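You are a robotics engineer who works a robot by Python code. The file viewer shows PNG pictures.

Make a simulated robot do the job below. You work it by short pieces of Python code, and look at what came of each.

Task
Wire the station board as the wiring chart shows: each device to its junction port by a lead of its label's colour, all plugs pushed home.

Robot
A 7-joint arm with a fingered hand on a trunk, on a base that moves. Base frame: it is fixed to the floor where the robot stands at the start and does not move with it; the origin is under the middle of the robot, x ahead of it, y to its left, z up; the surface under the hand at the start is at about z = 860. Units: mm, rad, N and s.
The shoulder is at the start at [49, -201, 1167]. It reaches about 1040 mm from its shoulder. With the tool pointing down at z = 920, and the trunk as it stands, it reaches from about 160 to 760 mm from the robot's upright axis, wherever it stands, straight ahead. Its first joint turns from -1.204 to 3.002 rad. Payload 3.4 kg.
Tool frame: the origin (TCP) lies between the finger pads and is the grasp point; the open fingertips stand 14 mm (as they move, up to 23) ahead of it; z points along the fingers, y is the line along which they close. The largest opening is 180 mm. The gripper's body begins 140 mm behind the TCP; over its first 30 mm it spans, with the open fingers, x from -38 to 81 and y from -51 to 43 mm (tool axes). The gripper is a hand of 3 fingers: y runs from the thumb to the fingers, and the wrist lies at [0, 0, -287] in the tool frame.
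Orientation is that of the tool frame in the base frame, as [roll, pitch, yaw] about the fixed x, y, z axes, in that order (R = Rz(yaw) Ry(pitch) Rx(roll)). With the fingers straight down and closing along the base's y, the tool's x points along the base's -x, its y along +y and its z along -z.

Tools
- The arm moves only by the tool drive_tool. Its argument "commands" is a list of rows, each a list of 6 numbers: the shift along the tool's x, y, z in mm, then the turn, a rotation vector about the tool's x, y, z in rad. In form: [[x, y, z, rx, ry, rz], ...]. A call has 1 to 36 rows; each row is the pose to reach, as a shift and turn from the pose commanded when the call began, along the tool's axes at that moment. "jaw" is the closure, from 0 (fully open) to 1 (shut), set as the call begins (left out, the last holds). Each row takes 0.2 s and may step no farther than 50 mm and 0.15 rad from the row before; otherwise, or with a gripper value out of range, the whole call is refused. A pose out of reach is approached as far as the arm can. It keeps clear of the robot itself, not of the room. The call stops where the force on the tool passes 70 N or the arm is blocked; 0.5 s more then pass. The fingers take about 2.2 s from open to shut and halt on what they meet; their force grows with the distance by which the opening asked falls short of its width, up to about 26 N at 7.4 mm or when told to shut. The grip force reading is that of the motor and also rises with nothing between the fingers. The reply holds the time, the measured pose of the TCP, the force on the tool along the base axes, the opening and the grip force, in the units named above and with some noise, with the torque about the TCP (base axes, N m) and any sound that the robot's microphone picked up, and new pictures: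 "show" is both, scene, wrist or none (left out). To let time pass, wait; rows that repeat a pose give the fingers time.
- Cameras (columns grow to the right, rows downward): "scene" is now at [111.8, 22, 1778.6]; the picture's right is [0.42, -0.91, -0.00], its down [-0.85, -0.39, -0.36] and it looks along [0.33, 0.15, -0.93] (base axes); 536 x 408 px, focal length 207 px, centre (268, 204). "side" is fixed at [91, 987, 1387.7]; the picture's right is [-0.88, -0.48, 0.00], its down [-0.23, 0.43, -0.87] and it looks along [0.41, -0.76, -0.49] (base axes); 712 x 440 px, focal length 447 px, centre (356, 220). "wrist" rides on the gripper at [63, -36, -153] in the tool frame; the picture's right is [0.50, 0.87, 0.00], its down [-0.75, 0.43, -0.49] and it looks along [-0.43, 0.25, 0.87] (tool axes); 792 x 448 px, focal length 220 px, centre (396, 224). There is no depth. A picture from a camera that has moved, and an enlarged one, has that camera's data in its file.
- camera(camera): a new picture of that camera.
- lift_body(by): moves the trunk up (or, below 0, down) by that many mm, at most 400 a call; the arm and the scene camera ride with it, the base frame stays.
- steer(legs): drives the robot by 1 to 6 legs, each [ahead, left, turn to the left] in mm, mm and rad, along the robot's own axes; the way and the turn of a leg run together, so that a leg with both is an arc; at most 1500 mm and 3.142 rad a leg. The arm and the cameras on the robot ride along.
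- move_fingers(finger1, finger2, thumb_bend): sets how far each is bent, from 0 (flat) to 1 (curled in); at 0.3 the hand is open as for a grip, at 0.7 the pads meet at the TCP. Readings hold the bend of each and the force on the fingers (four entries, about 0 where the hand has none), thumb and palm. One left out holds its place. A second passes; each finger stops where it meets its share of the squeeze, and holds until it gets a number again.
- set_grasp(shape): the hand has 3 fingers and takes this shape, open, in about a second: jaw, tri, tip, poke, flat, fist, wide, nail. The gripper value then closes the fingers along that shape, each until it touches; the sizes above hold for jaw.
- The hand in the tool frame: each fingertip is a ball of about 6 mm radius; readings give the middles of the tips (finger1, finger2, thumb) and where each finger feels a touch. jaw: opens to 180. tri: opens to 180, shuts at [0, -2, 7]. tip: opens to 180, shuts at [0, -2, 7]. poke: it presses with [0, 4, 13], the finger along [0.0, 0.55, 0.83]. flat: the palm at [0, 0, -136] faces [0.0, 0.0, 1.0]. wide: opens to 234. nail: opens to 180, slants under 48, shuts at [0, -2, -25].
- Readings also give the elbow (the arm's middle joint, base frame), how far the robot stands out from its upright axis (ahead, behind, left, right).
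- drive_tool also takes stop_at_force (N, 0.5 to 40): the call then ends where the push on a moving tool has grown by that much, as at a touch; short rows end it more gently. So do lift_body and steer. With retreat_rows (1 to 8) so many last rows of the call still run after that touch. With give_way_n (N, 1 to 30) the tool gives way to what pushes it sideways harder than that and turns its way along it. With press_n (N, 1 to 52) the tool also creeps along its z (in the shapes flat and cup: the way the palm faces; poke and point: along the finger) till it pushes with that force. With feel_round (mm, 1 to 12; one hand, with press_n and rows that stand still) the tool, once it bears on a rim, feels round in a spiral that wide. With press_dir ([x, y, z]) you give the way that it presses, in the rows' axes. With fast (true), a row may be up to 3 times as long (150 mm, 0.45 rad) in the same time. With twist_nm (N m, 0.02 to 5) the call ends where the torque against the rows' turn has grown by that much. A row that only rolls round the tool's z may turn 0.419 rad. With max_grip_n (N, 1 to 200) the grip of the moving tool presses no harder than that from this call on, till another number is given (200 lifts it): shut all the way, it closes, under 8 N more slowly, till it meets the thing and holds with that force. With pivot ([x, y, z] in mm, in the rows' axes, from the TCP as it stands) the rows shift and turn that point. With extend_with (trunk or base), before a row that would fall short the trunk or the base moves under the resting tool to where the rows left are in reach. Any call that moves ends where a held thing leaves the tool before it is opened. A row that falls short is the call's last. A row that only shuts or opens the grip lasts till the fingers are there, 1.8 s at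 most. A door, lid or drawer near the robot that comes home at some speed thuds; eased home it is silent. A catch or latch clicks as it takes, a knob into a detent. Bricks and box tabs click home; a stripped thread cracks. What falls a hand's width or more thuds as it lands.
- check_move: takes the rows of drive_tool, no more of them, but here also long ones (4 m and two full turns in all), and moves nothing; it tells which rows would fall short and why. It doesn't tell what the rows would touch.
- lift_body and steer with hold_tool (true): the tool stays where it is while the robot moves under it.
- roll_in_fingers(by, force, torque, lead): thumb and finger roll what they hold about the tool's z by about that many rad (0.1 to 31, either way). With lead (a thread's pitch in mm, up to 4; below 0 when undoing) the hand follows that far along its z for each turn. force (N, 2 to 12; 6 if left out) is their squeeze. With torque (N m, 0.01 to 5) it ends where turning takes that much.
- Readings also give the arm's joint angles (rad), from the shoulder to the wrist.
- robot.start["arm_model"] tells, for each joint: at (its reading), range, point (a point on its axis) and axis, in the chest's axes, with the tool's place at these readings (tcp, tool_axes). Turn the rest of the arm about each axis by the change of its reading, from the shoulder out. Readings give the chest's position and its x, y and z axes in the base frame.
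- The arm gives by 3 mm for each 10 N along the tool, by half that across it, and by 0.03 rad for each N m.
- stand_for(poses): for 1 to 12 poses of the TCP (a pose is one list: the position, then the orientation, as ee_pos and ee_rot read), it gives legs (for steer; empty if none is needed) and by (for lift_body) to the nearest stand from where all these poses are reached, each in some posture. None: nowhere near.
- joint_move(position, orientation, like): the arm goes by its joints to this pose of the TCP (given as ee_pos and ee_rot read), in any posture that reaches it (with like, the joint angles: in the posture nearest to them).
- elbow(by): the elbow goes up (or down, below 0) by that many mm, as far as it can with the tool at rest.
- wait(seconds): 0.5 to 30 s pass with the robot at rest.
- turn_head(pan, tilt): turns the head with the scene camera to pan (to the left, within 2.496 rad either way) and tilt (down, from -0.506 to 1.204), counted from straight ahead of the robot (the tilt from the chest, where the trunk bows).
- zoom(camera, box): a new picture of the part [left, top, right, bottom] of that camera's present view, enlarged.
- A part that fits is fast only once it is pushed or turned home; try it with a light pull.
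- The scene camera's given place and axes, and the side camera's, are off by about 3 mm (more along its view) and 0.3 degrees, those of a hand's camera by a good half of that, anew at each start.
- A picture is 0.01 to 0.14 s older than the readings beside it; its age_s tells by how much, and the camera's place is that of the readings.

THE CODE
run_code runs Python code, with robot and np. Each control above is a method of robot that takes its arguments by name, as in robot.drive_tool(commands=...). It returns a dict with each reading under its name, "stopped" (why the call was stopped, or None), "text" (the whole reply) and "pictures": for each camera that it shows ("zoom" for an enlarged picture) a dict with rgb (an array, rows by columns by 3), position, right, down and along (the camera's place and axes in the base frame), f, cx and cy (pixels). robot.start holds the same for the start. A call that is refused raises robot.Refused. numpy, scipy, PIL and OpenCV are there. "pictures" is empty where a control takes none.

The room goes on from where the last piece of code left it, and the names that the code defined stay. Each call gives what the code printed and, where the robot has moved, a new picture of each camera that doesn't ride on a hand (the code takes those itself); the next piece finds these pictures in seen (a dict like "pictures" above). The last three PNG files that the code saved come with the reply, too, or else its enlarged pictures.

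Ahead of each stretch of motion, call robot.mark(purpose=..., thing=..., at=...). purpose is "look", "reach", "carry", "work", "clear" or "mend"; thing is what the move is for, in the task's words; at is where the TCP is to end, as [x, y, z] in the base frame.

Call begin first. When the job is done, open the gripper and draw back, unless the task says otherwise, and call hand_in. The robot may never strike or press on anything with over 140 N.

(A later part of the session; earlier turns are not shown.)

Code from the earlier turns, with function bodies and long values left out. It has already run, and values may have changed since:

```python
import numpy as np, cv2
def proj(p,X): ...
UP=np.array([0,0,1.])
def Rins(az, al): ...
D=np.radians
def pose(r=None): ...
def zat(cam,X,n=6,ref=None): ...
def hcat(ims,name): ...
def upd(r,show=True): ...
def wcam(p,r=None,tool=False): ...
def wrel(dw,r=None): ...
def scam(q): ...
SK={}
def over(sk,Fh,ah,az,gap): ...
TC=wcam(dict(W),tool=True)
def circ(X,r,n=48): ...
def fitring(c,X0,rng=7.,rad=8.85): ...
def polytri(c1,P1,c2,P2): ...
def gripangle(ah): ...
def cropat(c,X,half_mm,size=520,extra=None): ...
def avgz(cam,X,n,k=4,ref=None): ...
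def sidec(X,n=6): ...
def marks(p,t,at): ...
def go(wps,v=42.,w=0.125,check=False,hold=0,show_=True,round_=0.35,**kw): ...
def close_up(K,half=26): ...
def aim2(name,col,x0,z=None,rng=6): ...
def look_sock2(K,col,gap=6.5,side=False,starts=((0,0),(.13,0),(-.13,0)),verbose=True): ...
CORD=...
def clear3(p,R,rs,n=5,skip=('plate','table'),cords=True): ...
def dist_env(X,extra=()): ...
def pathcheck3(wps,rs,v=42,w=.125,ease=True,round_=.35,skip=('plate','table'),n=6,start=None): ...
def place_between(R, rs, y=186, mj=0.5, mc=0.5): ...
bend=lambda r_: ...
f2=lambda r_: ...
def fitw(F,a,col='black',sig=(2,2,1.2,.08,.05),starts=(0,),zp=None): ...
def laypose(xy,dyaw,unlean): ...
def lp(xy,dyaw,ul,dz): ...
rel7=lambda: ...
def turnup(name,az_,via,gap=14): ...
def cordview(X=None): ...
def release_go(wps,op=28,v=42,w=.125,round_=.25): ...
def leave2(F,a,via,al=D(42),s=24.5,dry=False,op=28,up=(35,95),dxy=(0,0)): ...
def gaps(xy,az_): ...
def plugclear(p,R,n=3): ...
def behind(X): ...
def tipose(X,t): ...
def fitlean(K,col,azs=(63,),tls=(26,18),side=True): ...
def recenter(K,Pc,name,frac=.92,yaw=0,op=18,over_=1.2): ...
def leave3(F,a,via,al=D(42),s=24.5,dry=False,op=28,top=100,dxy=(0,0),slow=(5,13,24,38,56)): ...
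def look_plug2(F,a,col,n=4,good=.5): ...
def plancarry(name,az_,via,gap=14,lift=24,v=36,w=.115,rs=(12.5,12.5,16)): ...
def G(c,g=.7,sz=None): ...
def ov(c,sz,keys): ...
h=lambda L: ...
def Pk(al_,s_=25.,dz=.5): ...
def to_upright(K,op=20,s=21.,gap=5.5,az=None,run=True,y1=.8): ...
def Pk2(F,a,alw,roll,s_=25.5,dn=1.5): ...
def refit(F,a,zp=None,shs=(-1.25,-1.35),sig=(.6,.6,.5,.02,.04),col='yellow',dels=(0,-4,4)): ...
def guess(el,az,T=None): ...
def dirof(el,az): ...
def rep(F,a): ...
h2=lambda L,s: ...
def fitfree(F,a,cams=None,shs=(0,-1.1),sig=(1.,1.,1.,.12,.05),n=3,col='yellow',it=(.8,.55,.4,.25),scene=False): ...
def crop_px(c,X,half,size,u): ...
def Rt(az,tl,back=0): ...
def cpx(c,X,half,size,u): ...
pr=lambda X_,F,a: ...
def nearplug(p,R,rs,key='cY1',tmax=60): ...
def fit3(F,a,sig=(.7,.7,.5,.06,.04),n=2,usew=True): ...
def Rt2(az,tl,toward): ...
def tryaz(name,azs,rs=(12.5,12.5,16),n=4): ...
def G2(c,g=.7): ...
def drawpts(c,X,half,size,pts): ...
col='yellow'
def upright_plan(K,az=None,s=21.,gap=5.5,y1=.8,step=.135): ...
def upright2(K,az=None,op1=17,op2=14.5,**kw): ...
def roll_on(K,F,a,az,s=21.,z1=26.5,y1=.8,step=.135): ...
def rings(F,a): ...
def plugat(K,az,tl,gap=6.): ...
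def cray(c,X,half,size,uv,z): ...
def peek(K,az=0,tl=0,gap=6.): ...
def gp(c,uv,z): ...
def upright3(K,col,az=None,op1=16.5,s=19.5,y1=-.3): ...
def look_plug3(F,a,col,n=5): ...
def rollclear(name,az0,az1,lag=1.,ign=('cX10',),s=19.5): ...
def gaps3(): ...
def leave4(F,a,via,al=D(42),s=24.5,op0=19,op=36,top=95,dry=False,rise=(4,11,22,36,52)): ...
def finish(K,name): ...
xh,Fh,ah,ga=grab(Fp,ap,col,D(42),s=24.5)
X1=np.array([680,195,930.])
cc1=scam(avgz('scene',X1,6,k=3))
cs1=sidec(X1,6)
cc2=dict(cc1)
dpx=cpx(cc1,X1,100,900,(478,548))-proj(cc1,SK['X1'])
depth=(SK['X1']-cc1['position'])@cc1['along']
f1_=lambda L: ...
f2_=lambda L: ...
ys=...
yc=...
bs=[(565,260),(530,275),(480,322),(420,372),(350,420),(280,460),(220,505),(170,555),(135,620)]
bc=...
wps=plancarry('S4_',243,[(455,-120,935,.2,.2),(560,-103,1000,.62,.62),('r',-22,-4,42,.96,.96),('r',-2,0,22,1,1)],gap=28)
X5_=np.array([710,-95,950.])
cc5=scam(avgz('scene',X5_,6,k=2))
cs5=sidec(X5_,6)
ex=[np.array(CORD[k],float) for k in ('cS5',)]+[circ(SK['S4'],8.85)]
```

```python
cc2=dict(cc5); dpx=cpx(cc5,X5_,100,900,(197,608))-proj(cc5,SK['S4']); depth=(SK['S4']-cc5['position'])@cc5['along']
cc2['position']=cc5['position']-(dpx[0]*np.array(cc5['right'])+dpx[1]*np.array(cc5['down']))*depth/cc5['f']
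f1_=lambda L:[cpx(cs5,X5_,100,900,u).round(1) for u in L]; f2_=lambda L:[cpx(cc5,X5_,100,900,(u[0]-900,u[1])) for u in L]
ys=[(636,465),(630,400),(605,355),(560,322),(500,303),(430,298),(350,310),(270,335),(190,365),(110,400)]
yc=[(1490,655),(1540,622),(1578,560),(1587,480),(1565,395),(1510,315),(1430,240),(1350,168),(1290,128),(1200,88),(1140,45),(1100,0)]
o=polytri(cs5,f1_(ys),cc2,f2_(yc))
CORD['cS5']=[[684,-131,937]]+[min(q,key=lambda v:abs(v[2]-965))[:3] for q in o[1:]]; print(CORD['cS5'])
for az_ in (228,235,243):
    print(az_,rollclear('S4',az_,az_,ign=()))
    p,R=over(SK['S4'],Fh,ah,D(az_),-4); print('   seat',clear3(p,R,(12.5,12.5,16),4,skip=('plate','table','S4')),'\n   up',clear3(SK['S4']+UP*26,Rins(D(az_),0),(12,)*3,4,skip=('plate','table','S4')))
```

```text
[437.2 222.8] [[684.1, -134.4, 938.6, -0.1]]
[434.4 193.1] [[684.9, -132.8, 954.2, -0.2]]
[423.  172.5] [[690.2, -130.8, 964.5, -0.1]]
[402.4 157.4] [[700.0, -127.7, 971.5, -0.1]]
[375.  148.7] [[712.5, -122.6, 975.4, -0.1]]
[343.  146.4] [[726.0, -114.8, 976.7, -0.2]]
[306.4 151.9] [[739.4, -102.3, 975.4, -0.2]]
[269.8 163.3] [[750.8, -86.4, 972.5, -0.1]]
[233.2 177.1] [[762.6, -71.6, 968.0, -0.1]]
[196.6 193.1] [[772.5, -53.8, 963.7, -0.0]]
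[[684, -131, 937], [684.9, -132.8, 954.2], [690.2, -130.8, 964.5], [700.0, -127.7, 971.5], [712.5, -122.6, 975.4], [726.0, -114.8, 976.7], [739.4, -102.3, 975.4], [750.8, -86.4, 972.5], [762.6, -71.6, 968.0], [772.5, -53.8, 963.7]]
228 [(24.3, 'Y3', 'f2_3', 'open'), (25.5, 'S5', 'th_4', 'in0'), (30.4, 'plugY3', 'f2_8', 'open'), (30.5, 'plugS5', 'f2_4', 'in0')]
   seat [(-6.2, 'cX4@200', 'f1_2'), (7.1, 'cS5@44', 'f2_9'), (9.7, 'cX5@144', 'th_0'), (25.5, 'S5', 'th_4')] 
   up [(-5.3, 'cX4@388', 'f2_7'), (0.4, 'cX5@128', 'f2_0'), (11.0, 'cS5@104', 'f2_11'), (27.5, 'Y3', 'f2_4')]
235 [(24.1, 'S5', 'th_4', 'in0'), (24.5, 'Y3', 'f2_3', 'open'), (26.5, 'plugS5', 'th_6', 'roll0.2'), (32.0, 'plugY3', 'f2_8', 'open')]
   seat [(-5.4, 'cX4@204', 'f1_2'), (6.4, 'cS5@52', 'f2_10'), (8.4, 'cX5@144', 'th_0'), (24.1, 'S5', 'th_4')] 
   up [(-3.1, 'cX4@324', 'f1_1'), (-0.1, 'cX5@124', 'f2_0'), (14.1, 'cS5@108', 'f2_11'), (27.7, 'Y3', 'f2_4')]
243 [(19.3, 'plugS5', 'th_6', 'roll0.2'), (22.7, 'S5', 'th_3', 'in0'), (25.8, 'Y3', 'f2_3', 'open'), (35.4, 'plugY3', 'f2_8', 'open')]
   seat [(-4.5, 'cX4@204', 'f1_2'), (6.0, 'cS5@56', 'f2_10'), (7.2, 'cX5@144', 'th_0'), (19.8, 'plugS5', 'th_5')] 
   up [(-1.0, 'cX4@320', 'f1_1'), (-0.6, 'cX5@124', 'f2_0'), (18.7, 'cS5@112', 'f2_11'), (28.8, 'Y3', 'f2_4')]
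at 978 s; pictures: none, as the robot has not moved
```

```python
wps=plancarry('S4_',243,[(455,-120,935,.2,.2),(560,-103,1000,.62,.62),('r',-22,-4,42,.96,.96),('r',-2,0,22,1,1)],gap=28)
marks('carry','yellow lead plug to S4',wps[-1][0])
r=go(wps,v=36,w=.115); print('grip',gripangle(ah))
xh,Fh,ah,K=aim2('S4',col,xh)
cw,cs=cordview(SK['S4'])
```

```text
seated [(4.1, 'cX4@208', 'f1_1'), (11.6, 'cS5@52', 'f2_8'), (22.7, 'plugS5', 'th_4'), (23.3, 'cX5@144', 'th_0'), (27.5, 'S4', 'th_0')] [(2.5, 'cX5@132', 1), (10.8, 'S4', 0), (13.7, 'cX4@204', 4)]
upright [(-5.5, 'cX4@380', 'f2_6'), (0.4, 'cX5@128', 'f2_0'), (14.8, 'S4', 'f1_0'), (17.8, 'cS5@108', 'f2_11')]
16 rows; [(14.9, 'cX4@204', 'f1_0', 0.98), (21.5, 'cS5@56', 'f2_5', 0.98), (28.9, 'plugS5', 'th_3', 0.98), (38.2, 'cX5@132', 'th_0', 0.98), (45.4, 'S4', 'th_0', 0.98)] every row is in reach
plug [(12.6, 'cX4@204', 1), (13.3, 'cX4@204', 2), (19.5, 'cX4@210', 0)]
t 982.7 stop: None | p [668.2, -83.8, 962.2] F [0.2, 0.3, 0.0] M [-0.01, 0.03, -0.01] open 9.2 grip 3.4 
   ff [3.4, 3.5, 0.1, 0.0, 0.0, 0.1] tips [[10.3, 6.4, 9.1], [-11.1, 5.4, 8.9], [-0.1, -16.0, 6.9]] q [1.529, 1.237, -1.806, 1.391, 2.302, -0.974, -1.253]
   >> ['touch: [[6.9, 6.1, 8.8], [-6.4, 6.0, 8.6], -]', "joints allow a turn about the tool's z of: [4.538, -1.745]", 'stops so far: 1']
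grip (-1.1, 21.4)
hand fit [([-0.0, 5.5, 10.2], [-2.9, 44.3], [-1.7, -17.9, 34.2], 0.431), ([-0.0, 5.5, 10.2], [-2.9, 44.3], [-1.7, -17.9, 34.2], 0.431)]
ring [678.1 -66.2 895.8] 1.2 refined [678.27 -66.22 895.8 ] radius 8.83 n 20 -> dz -0.4
tip-socket [ -5.1  -10.46  28.76] axis [0.   0.08 1.  ]
at 984 s; pictures: scene, side, a.png, b.png
```

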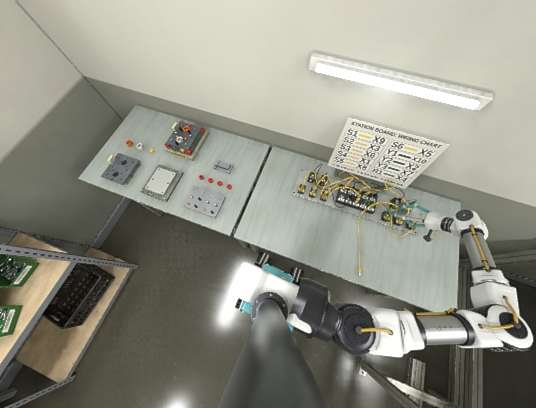

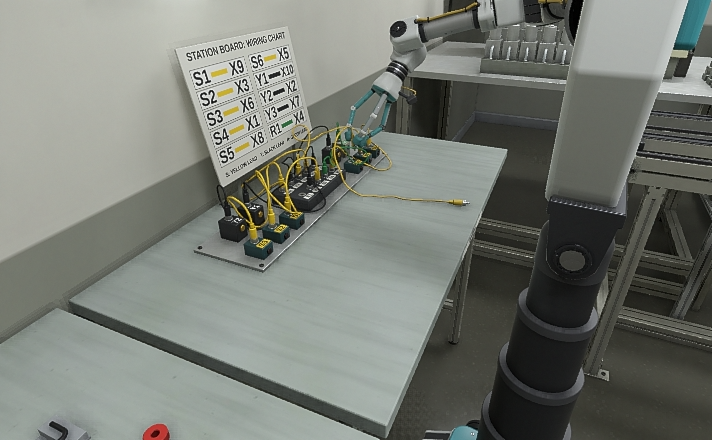

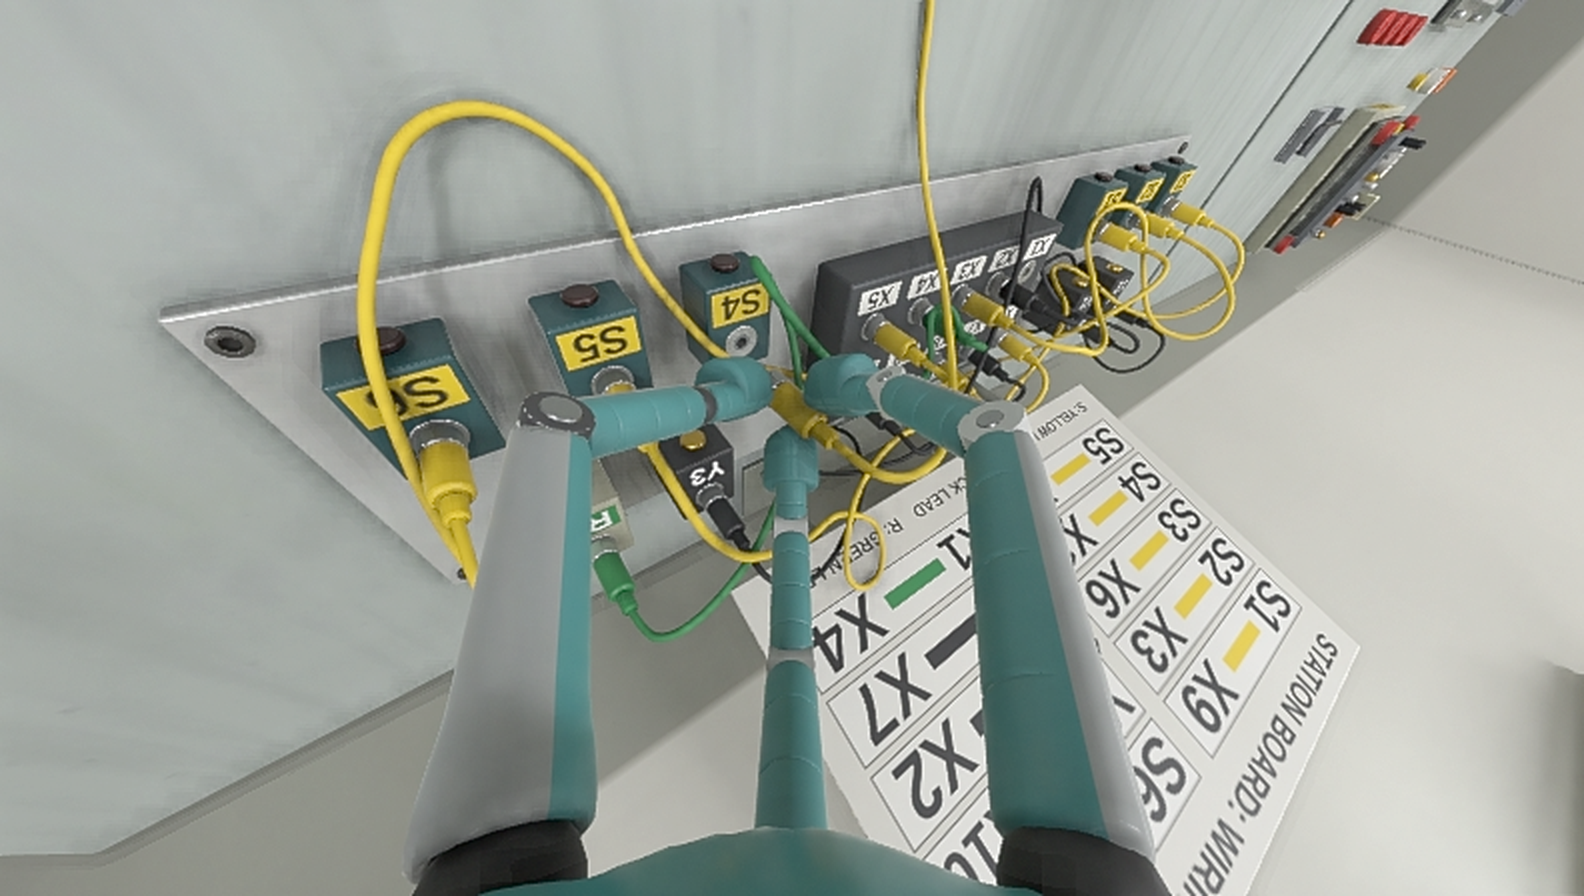

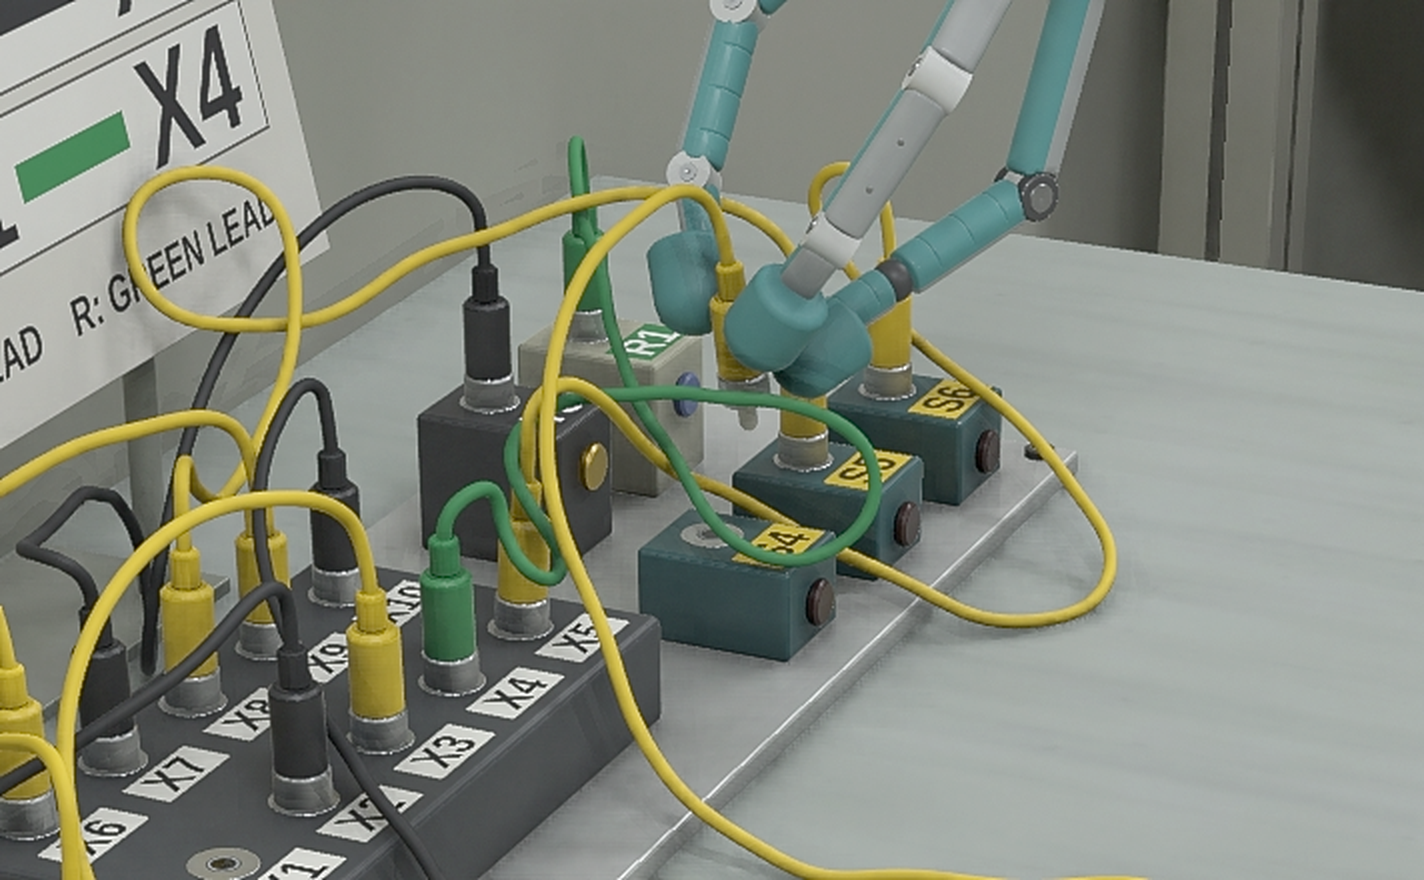

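```python
pp,RR=pose(); cw=wcam(avgz('wrist',RR.T@(K+UP*12-pp),3,k=2,ref=TC)); dK=K-SK['S4']; Fw=pp+RR@Fh; aw=RR@ah
ex=[np.array(CORD['cX4'],float)+dK,np.array(CORD['cX5'],float)+dK,circ(K,8.85),circ(K,3.3)]+rings(Fw,aw)
cs=sidec(K+UP*25,6)
hcat([cropat(cw,K+UP*12,50,900,extra=ex),cropat(cs,K+UP*28,55,900,extra=[e-dK for e in ex])],'a.png')
```

```text
at 984 s; pictures: a.png
```

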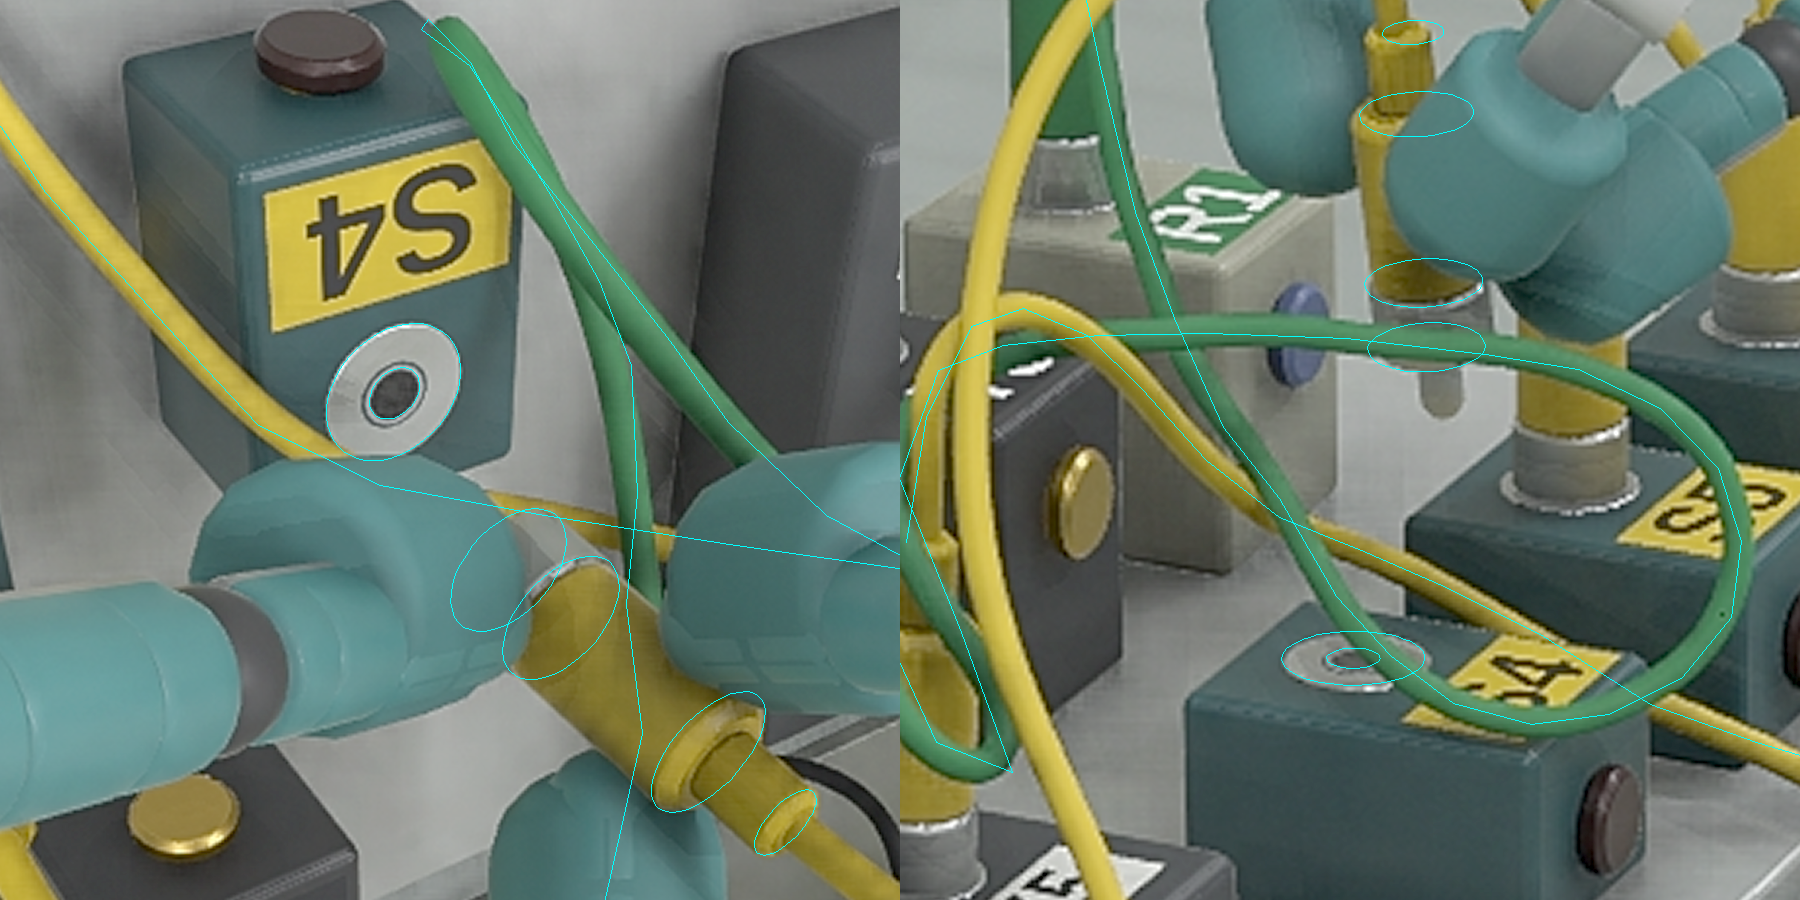

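```python
cor=.8*np.array([np.cos(D(29)),np.sin(D(29)),0])
def at4(dx,dy,g): return over(K+cor+[dx,dy,0],Fh,ah,D(243),g)
wp=[at4(-6,-6.5,18),at4(-6.5,-5.5,11),at4(-9,-2.3,5.5),at4(-8.5,-1,2.6)]
marks('carry','yellow lead plug into S4',at4(0,0,-4)[0])
r=go(wp,v=7,w=.05,round_=.2,stop_at_force=3)
def view4(K,half=32):
    pp,RR=pose(); Fw=pp+RR@Fh; aw=RR@ah; print('tip-K',(Fw-9.5*aw-K).round(1),aw.round(2))
    cw=wcam(avgz('wrist',RR.T@(K+UP*12-pp),4,k=2,ref=TC)); cs=sidec(K+UP*25,6); cs['rgb']=np.mean([zat('side',K+UP*25,6)['rgb'].astype(np.float32) for i in range(3)],0).astype(np.uint8)
    ex=[circ(K,8.85),circ(K,3.3)]+rings(Fw,aw)+[circ(Fw-7*aw,2.5)]
    hcat([cropat(cw,K+UP*12,half,800,extra=ex),cropat(cs,K+UP*18,half,800,extra=[e-dK for e in ex])],'a.png'); return cw,cs
cw,cs=view4(K)
```

```text
t 985.4 stop: None | p [666.0, -76.1, 935.4] F [0.8, -1.0, -0.2] M [0.0, -0.02, -0.03] open 9.2 grip 3.0 
   ff [3.6, 3.4, 0.0, 0.0, 0.0, 0.0] tips [[10.3, 6.4, 9.1], [-11.1, 5.4, 8.9], [-0.1, -16.0, 6.9]] q [1.428, 1.208, -1.761, 1.311, 2.414, -0.969, -1.361]
   >> ['touch: [[6.8, 6.6, 8.2], [-7.3, 5.6, 9.5], -]', "joints allow a turn about the tool's z of: [4.538, -1.745]", 'stops so far: 1']
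tip-K [-7.2 -0.1  2.6] [-0.  0.  1.]
at 986 s; pictures: scene, side, a.png
```

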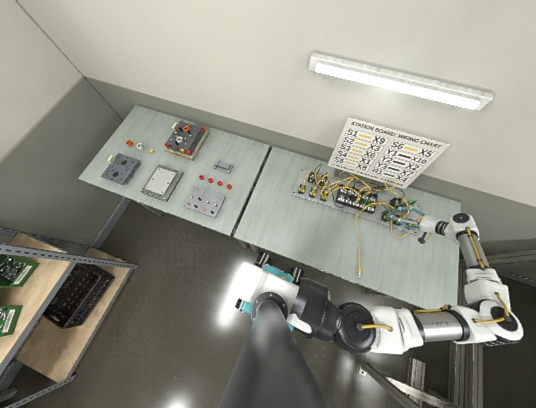

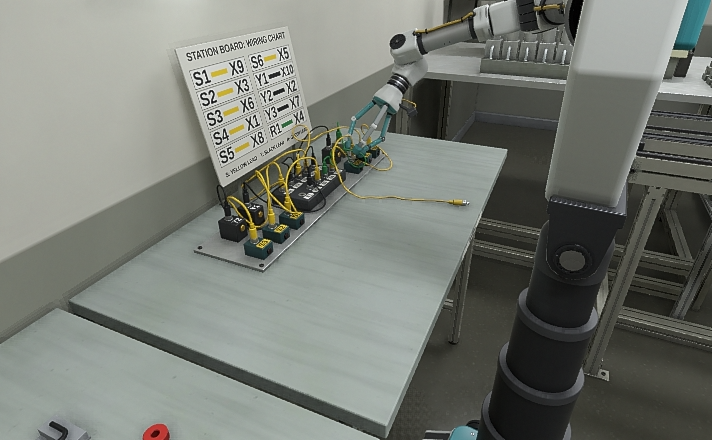

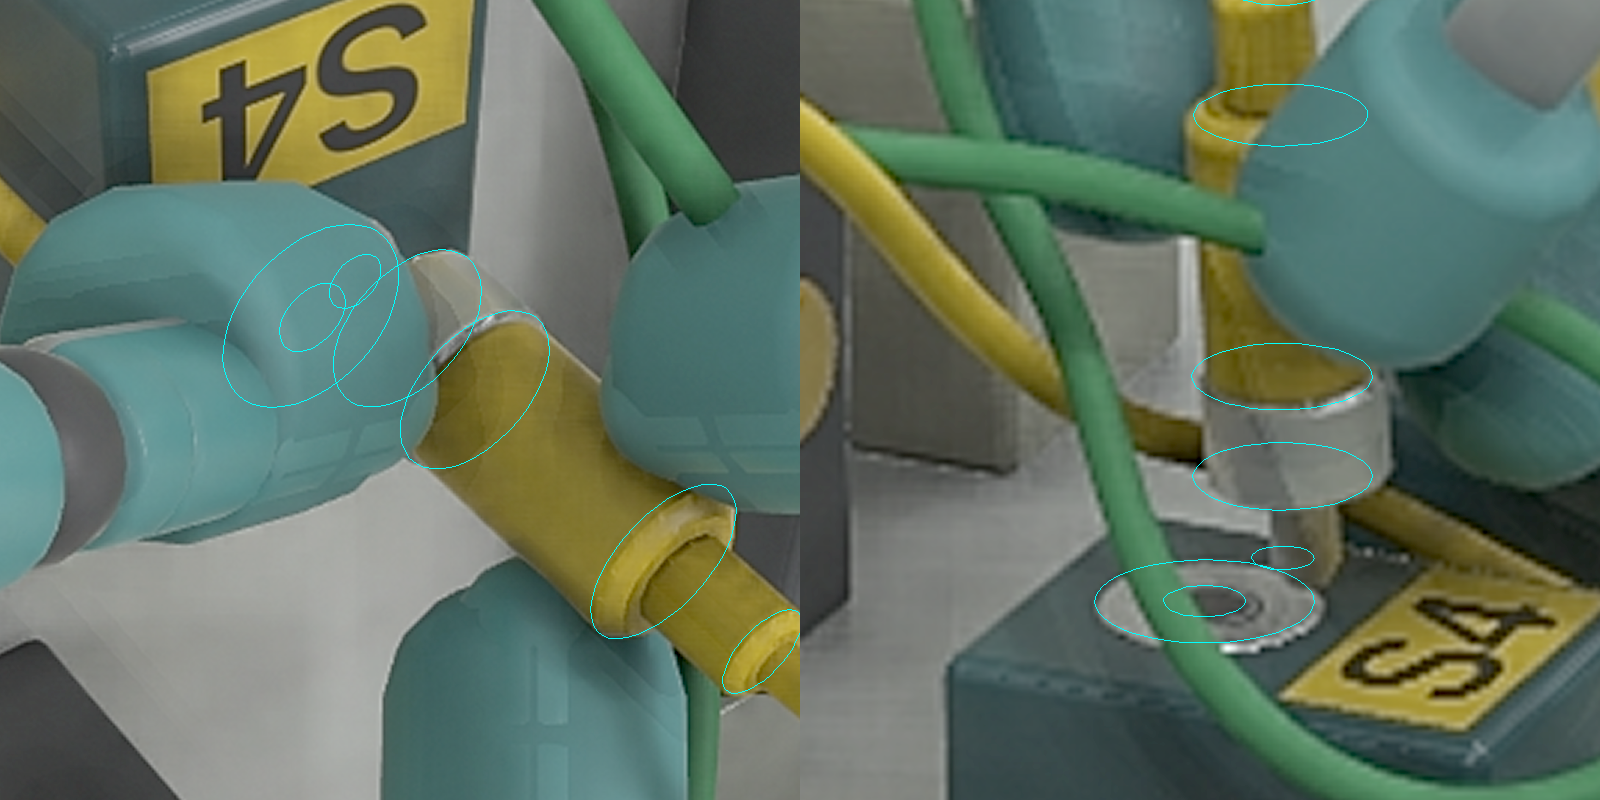

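```python
r=upd(robot.drive_tool(commands=[wrel(v) for v in ([1.5,.2,-1.0],[4.5,.5,-1.3],[7.3,.9,-1.3],[8.8,1.1,-1.3])],stop_at_force=3))
cw,cs=view4(K,26)
```

```text
t 987.1 stop: None | p [674.1, -74.9, 935.9] F [-0.3, 0.6, -1.1] M [0.0, 0.03, 0.02] open 9.2 grip 3.4 
   ff [3.5, 3.3, 0.0, 0.1, 0.1, 0.0] tips [[10.3, 6.4, 9.1], [-11.1, 5.4, 8.9], [-0.1, -16.0, 6.9]] q [1.419, 1.182, -1.751, 1.274, 2.419, -0.979, -1.368]
   >> ['touch: [[7.5, 5.1, 9.3], [-6.7, 5.8, 8.9], -]', "joints allow a turn about the tool's z of: [4.538, -1.745]", 'stops so far: 1']
tip-K [0.9 1.1 3.1] [0. 0. 1.]
at 987 s; pictures: scene, side, a.png
```

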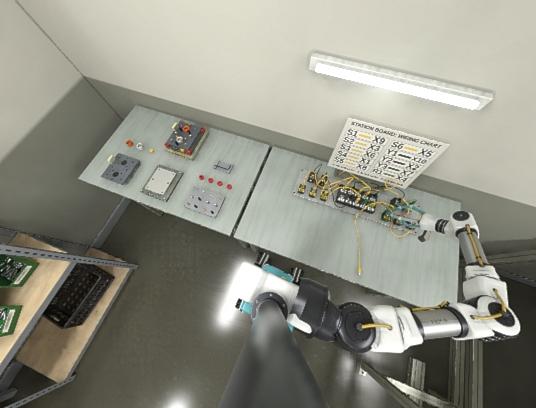

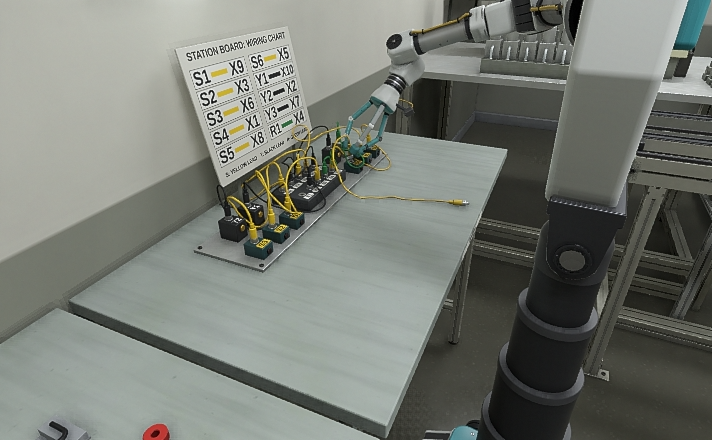

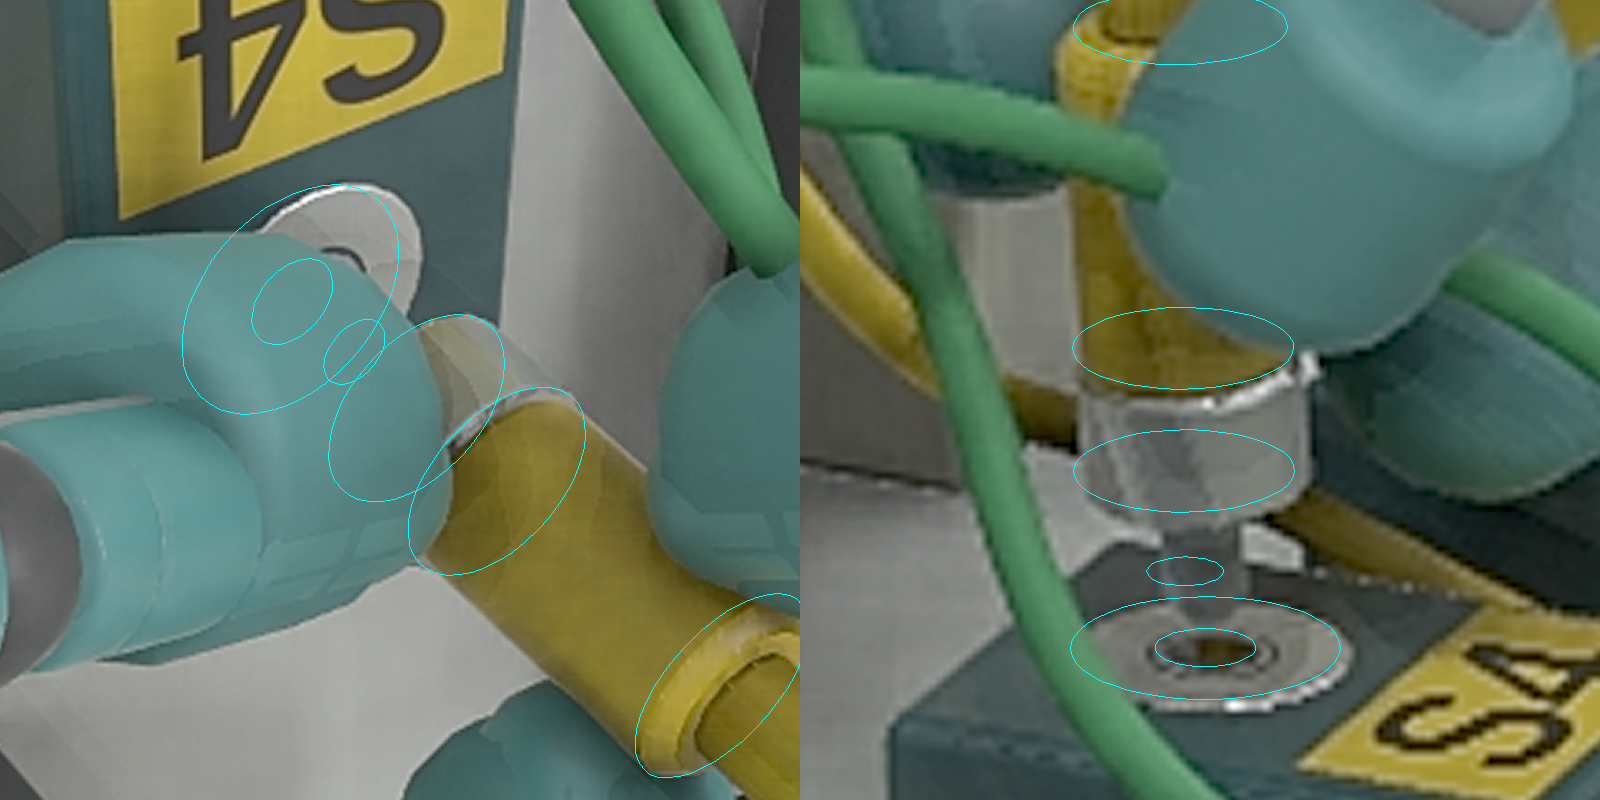

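```python
pp,RR=pose(); Kw,s_=fitring(cw,K+[.8,1.2,0],3); print('ring',Kw,s_)
B=pp+RR@(Fh-7*ah); o=np.array(cw['position']); d=(B-o)/np.linalg.norm(B-o)
Kside=K-dK; du=cpx(cs,K+UP*18,26,800,(407,579))-cpx(cs,K+UP*18,26,800,(412,655))
ts=np.linspace(-5,5,101); er=[proj(cs,Kside+(B+t*d-Kw))-proj(cs,Kside)-du for t in ts]; i=np.argmin(np.linalg.norm(er,axis=1))
k=cs['f']/((Kside-cs['position'])@cs['along']); print('t',ts[i],'resid mm',er[i]/k,'ball-ring',B+ts[i]*d-Kw, 'ray',d)
hcat([cropat(cw,K+UP*12,26,800,extra=[circ(Kw,8.85),circ(Kw,3.3)])],'a.png')
```

```text
ring [678.5 -64.3 895.8] 0.4638097882270813
t 0.6000000000000005 resid mm [-0.2  -0.19] ball-ring [ 0.82 -0.45  5.21] ray [ 0.6   0.51 -0.61]
at 987 s; pictures: a.png
```

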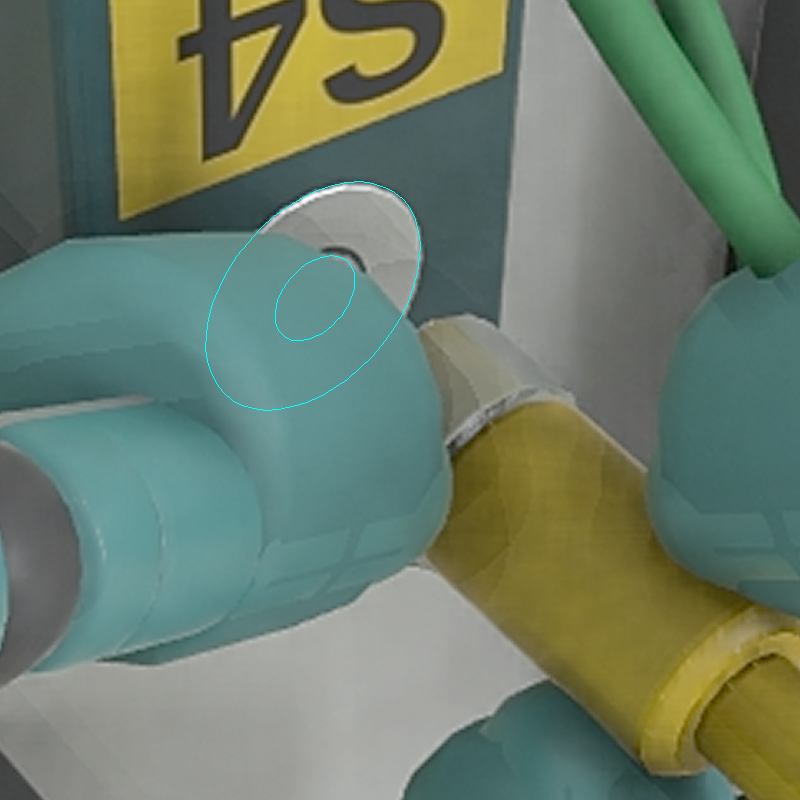

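```python
h=-RR[:,1].copy(); h[2]=0; h/=np.linalg.norm(h); e=np.array([-.6,.4,0])
r=upd(robot.drive_tool(commands=[wrel(e-UP*(3.1-g)+h*.3*max(0,-g-4)) for g in (1.2,-.8,-2.8,-4.8,-6.8,-8.6)],stop_at_force=7)); print('grip',gripangle(ah))
K=np.array([678.5,-64.8,895.8])
F,a,im=look_sock2(K,col,gap=6,side=True,starts=((0,0),)); hcat(im+close_up(K,22),'b.png'); cw,cs=view4(K,26)
```

```text
t 988.9 stop: None | p [672.8, -75.8, 925.5] F [0.8, -0.1, 3.4] M [0.03, -0.02, 0.02] open 10.9 grip 3.5 
   ff [3.7, 3.5, 0.0, 0.1, 0.1, 0.1] tips [[10.8, 7.4, 8.7], [-11.5, 8.3, 9.4], [-0.1, -16.0, 6.9]] q [1.389, 1.173, -1.738, 1.253, 2.435, -0.976, -1.395]
   >> ['touch: [[6.8, 7.5, 10.9], [-7.4, 7.3, 9.4], -]', "joints allow a turn about the tool's z of: [4.538, -1.571]", 'stops so far: 1']
grip (6.3, 22.3)
  off [-0.1 -0.3] gap 5.9 tilt [4.8 6.6] neck-K [ 3.5  4.7 43.5] sc 0.850
tip-K [-0.7 -1.1 -7.3] [-0. -0.  1.]
at 992 s; pictures: scene, side, b.png, a.png
```

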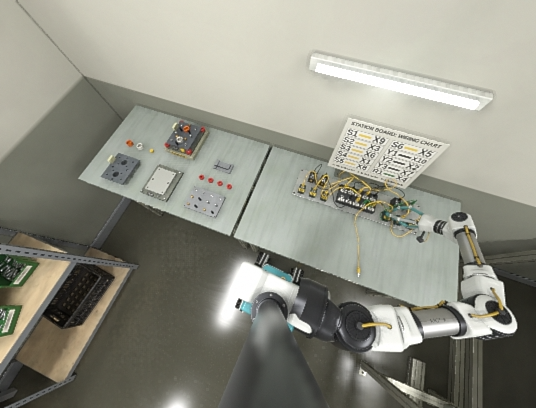

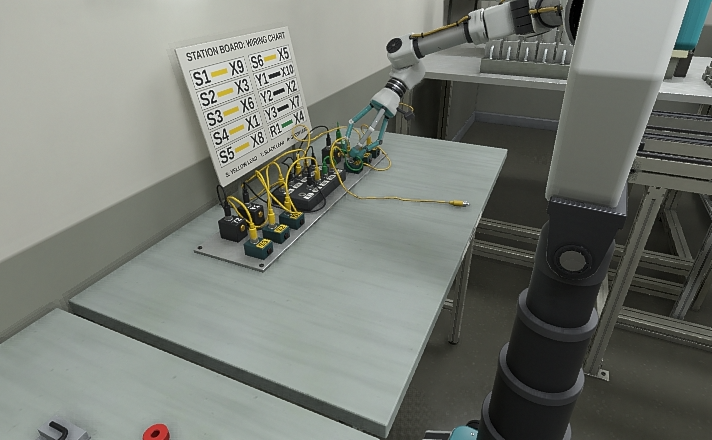

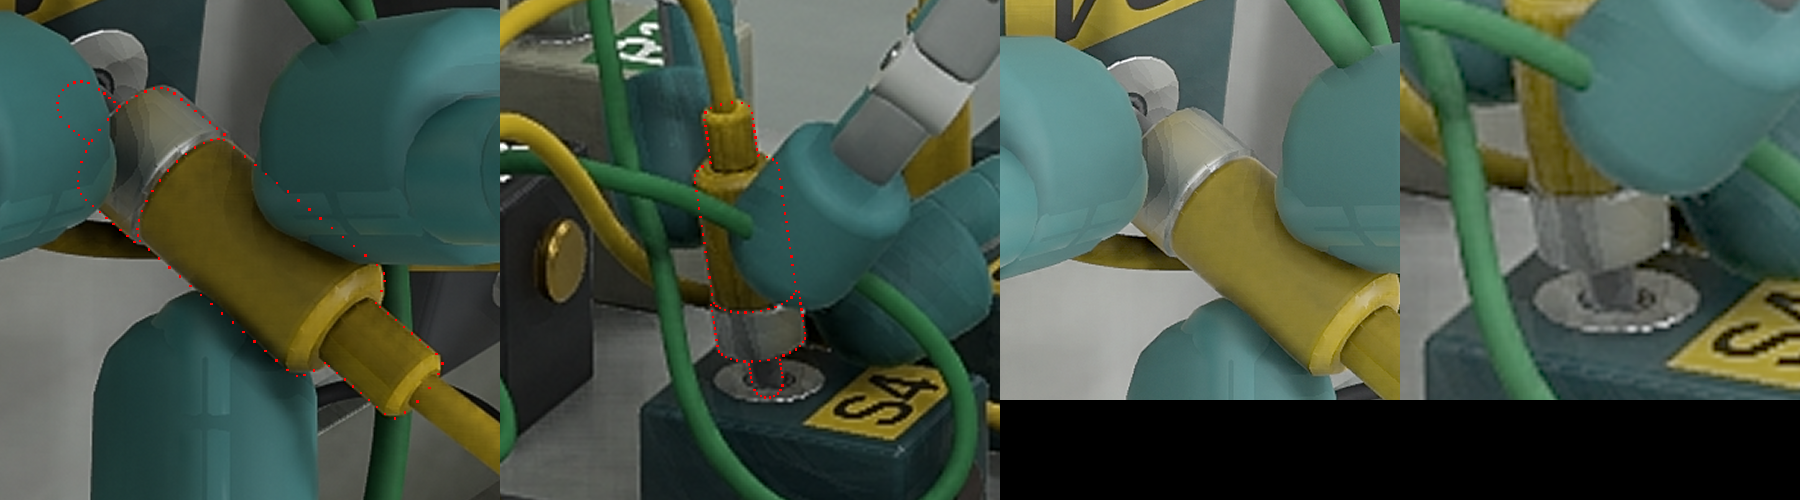

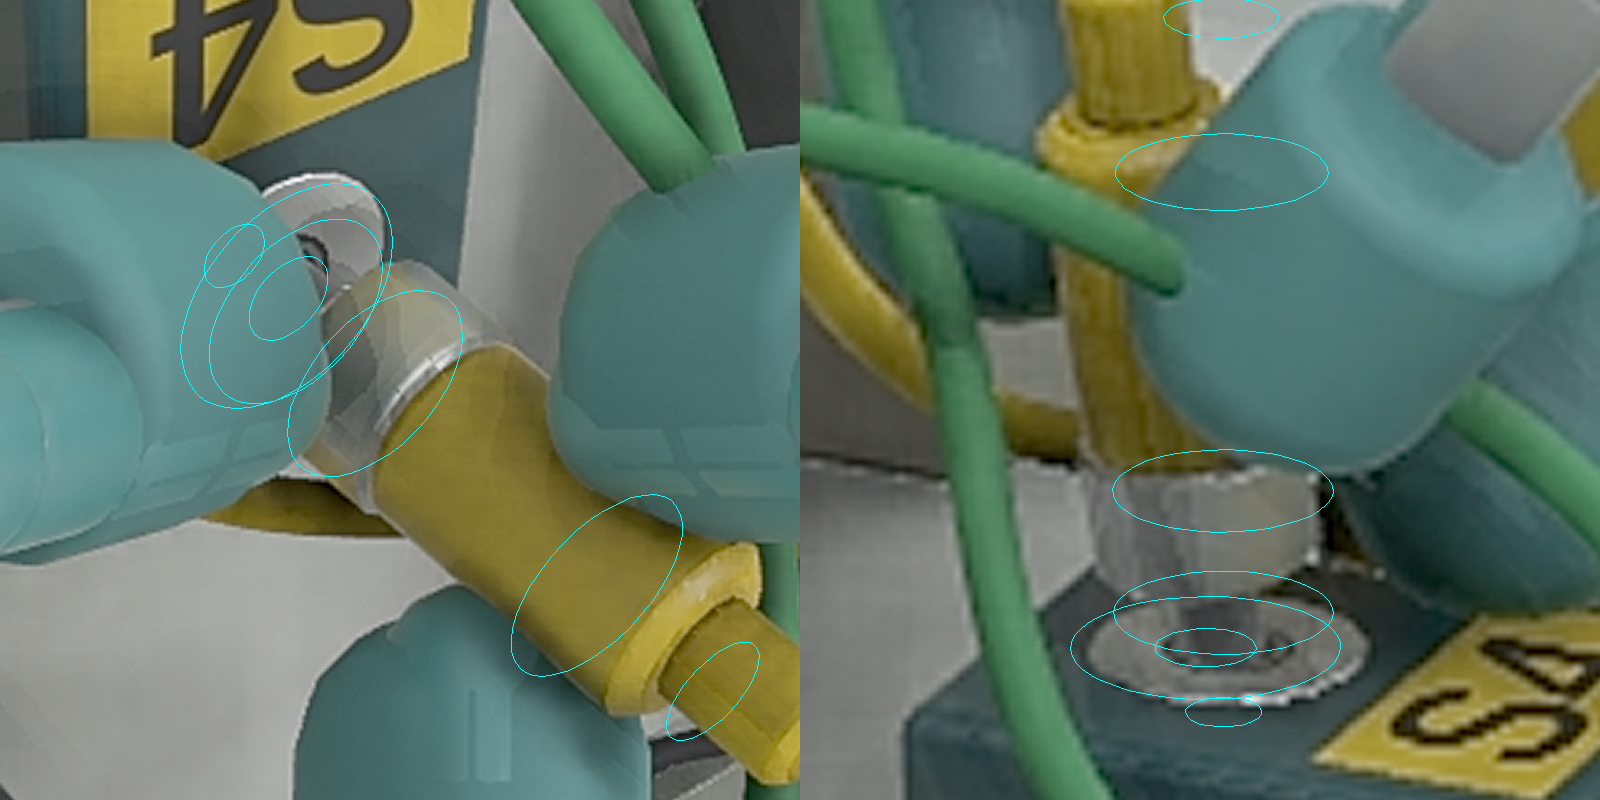

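```python
marks('work','plug in S4: take it upright',K+UP*32)
e=-a*[1,1,0]*27; print(e)
r=upd(robot.drive_tool(commands=[wrel(e*.6),wrel(e)])); print('grip',gripangle(ah))
F,a,im=look_sock2(K,col,gap=6,side=True,starts=((0,0),)); hcat(im+close_up(K,22),'a.png')
ok=False
if (F-K)[2]<7.3 and np.hypot(*a[:2])<.1:
    ok,F,a,az=upright3(K,col,az=D(243),op1=16); print(ok)
```

```text
[-2.23 -3.09 -0.  ]
t 992.5 stop: None | p [672.8, -78.0, 925.9] F [0.4, 1.2, 3.3] M [0.04, 0.0, 0.04] open 10.8 grip 3.4 
   ff [3.4, 3.4, 0.0, 0.1, 0.1, 0.1] tips [[10.8, 7.4, 8.7], [-11.5, 8.3, 9.4], [-0.1, -16.0, 6.9]] q [1.386, 1.176, -1.735, 1.25, 2.435, -0.979, -1.4]
   >> ['touch: [[6.8, 7.9, 8.9], [-5.8, 8.2, 8.8], -]', "joints allow a turn about the tool's z of: [4.538, -1.571]", 'stops so far: 1']
grip (0.0, 22.3)
  off [ 0.5 -0.8] gap 7.2 tilt [2.1 2.5] neck-K [ 2.2  1.2 45.2] sc 0.870
t 995.6 stop: None | p [675.9, -68.5, 928.2] F [-0.2, -0.4, 0.3] M [0.0, 0.01, -0.04] open 17.1 grip 0.0 
   ff [0.2, 0.2, 0.0, 0.0, 0.0, 0.0] tips [[13.1, 7.0, 6.5], [-13.1, 6.5, 7.2], [-0.6, -13.1, 7.5]] q [1.569, 1.152, -1.913, 1.408, 2.178, -0.929, -1.11]
   >> ["joints allow a turn about the tool's z of: [4.363, -1.92]", 'stops so far: 1']
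  off [-0.1  0.1] gap 7.7 tilt [ 7.3 13.1] neck-K [ 5.6 10.2 44.3] sc 0.855
axis pt in tool [-0.95  6.74 10.87] (array([0.11, 1.14]), np.float64(14.254488223381282))
False
at 997 s; pictures: scene, side, a.png, b.png
```

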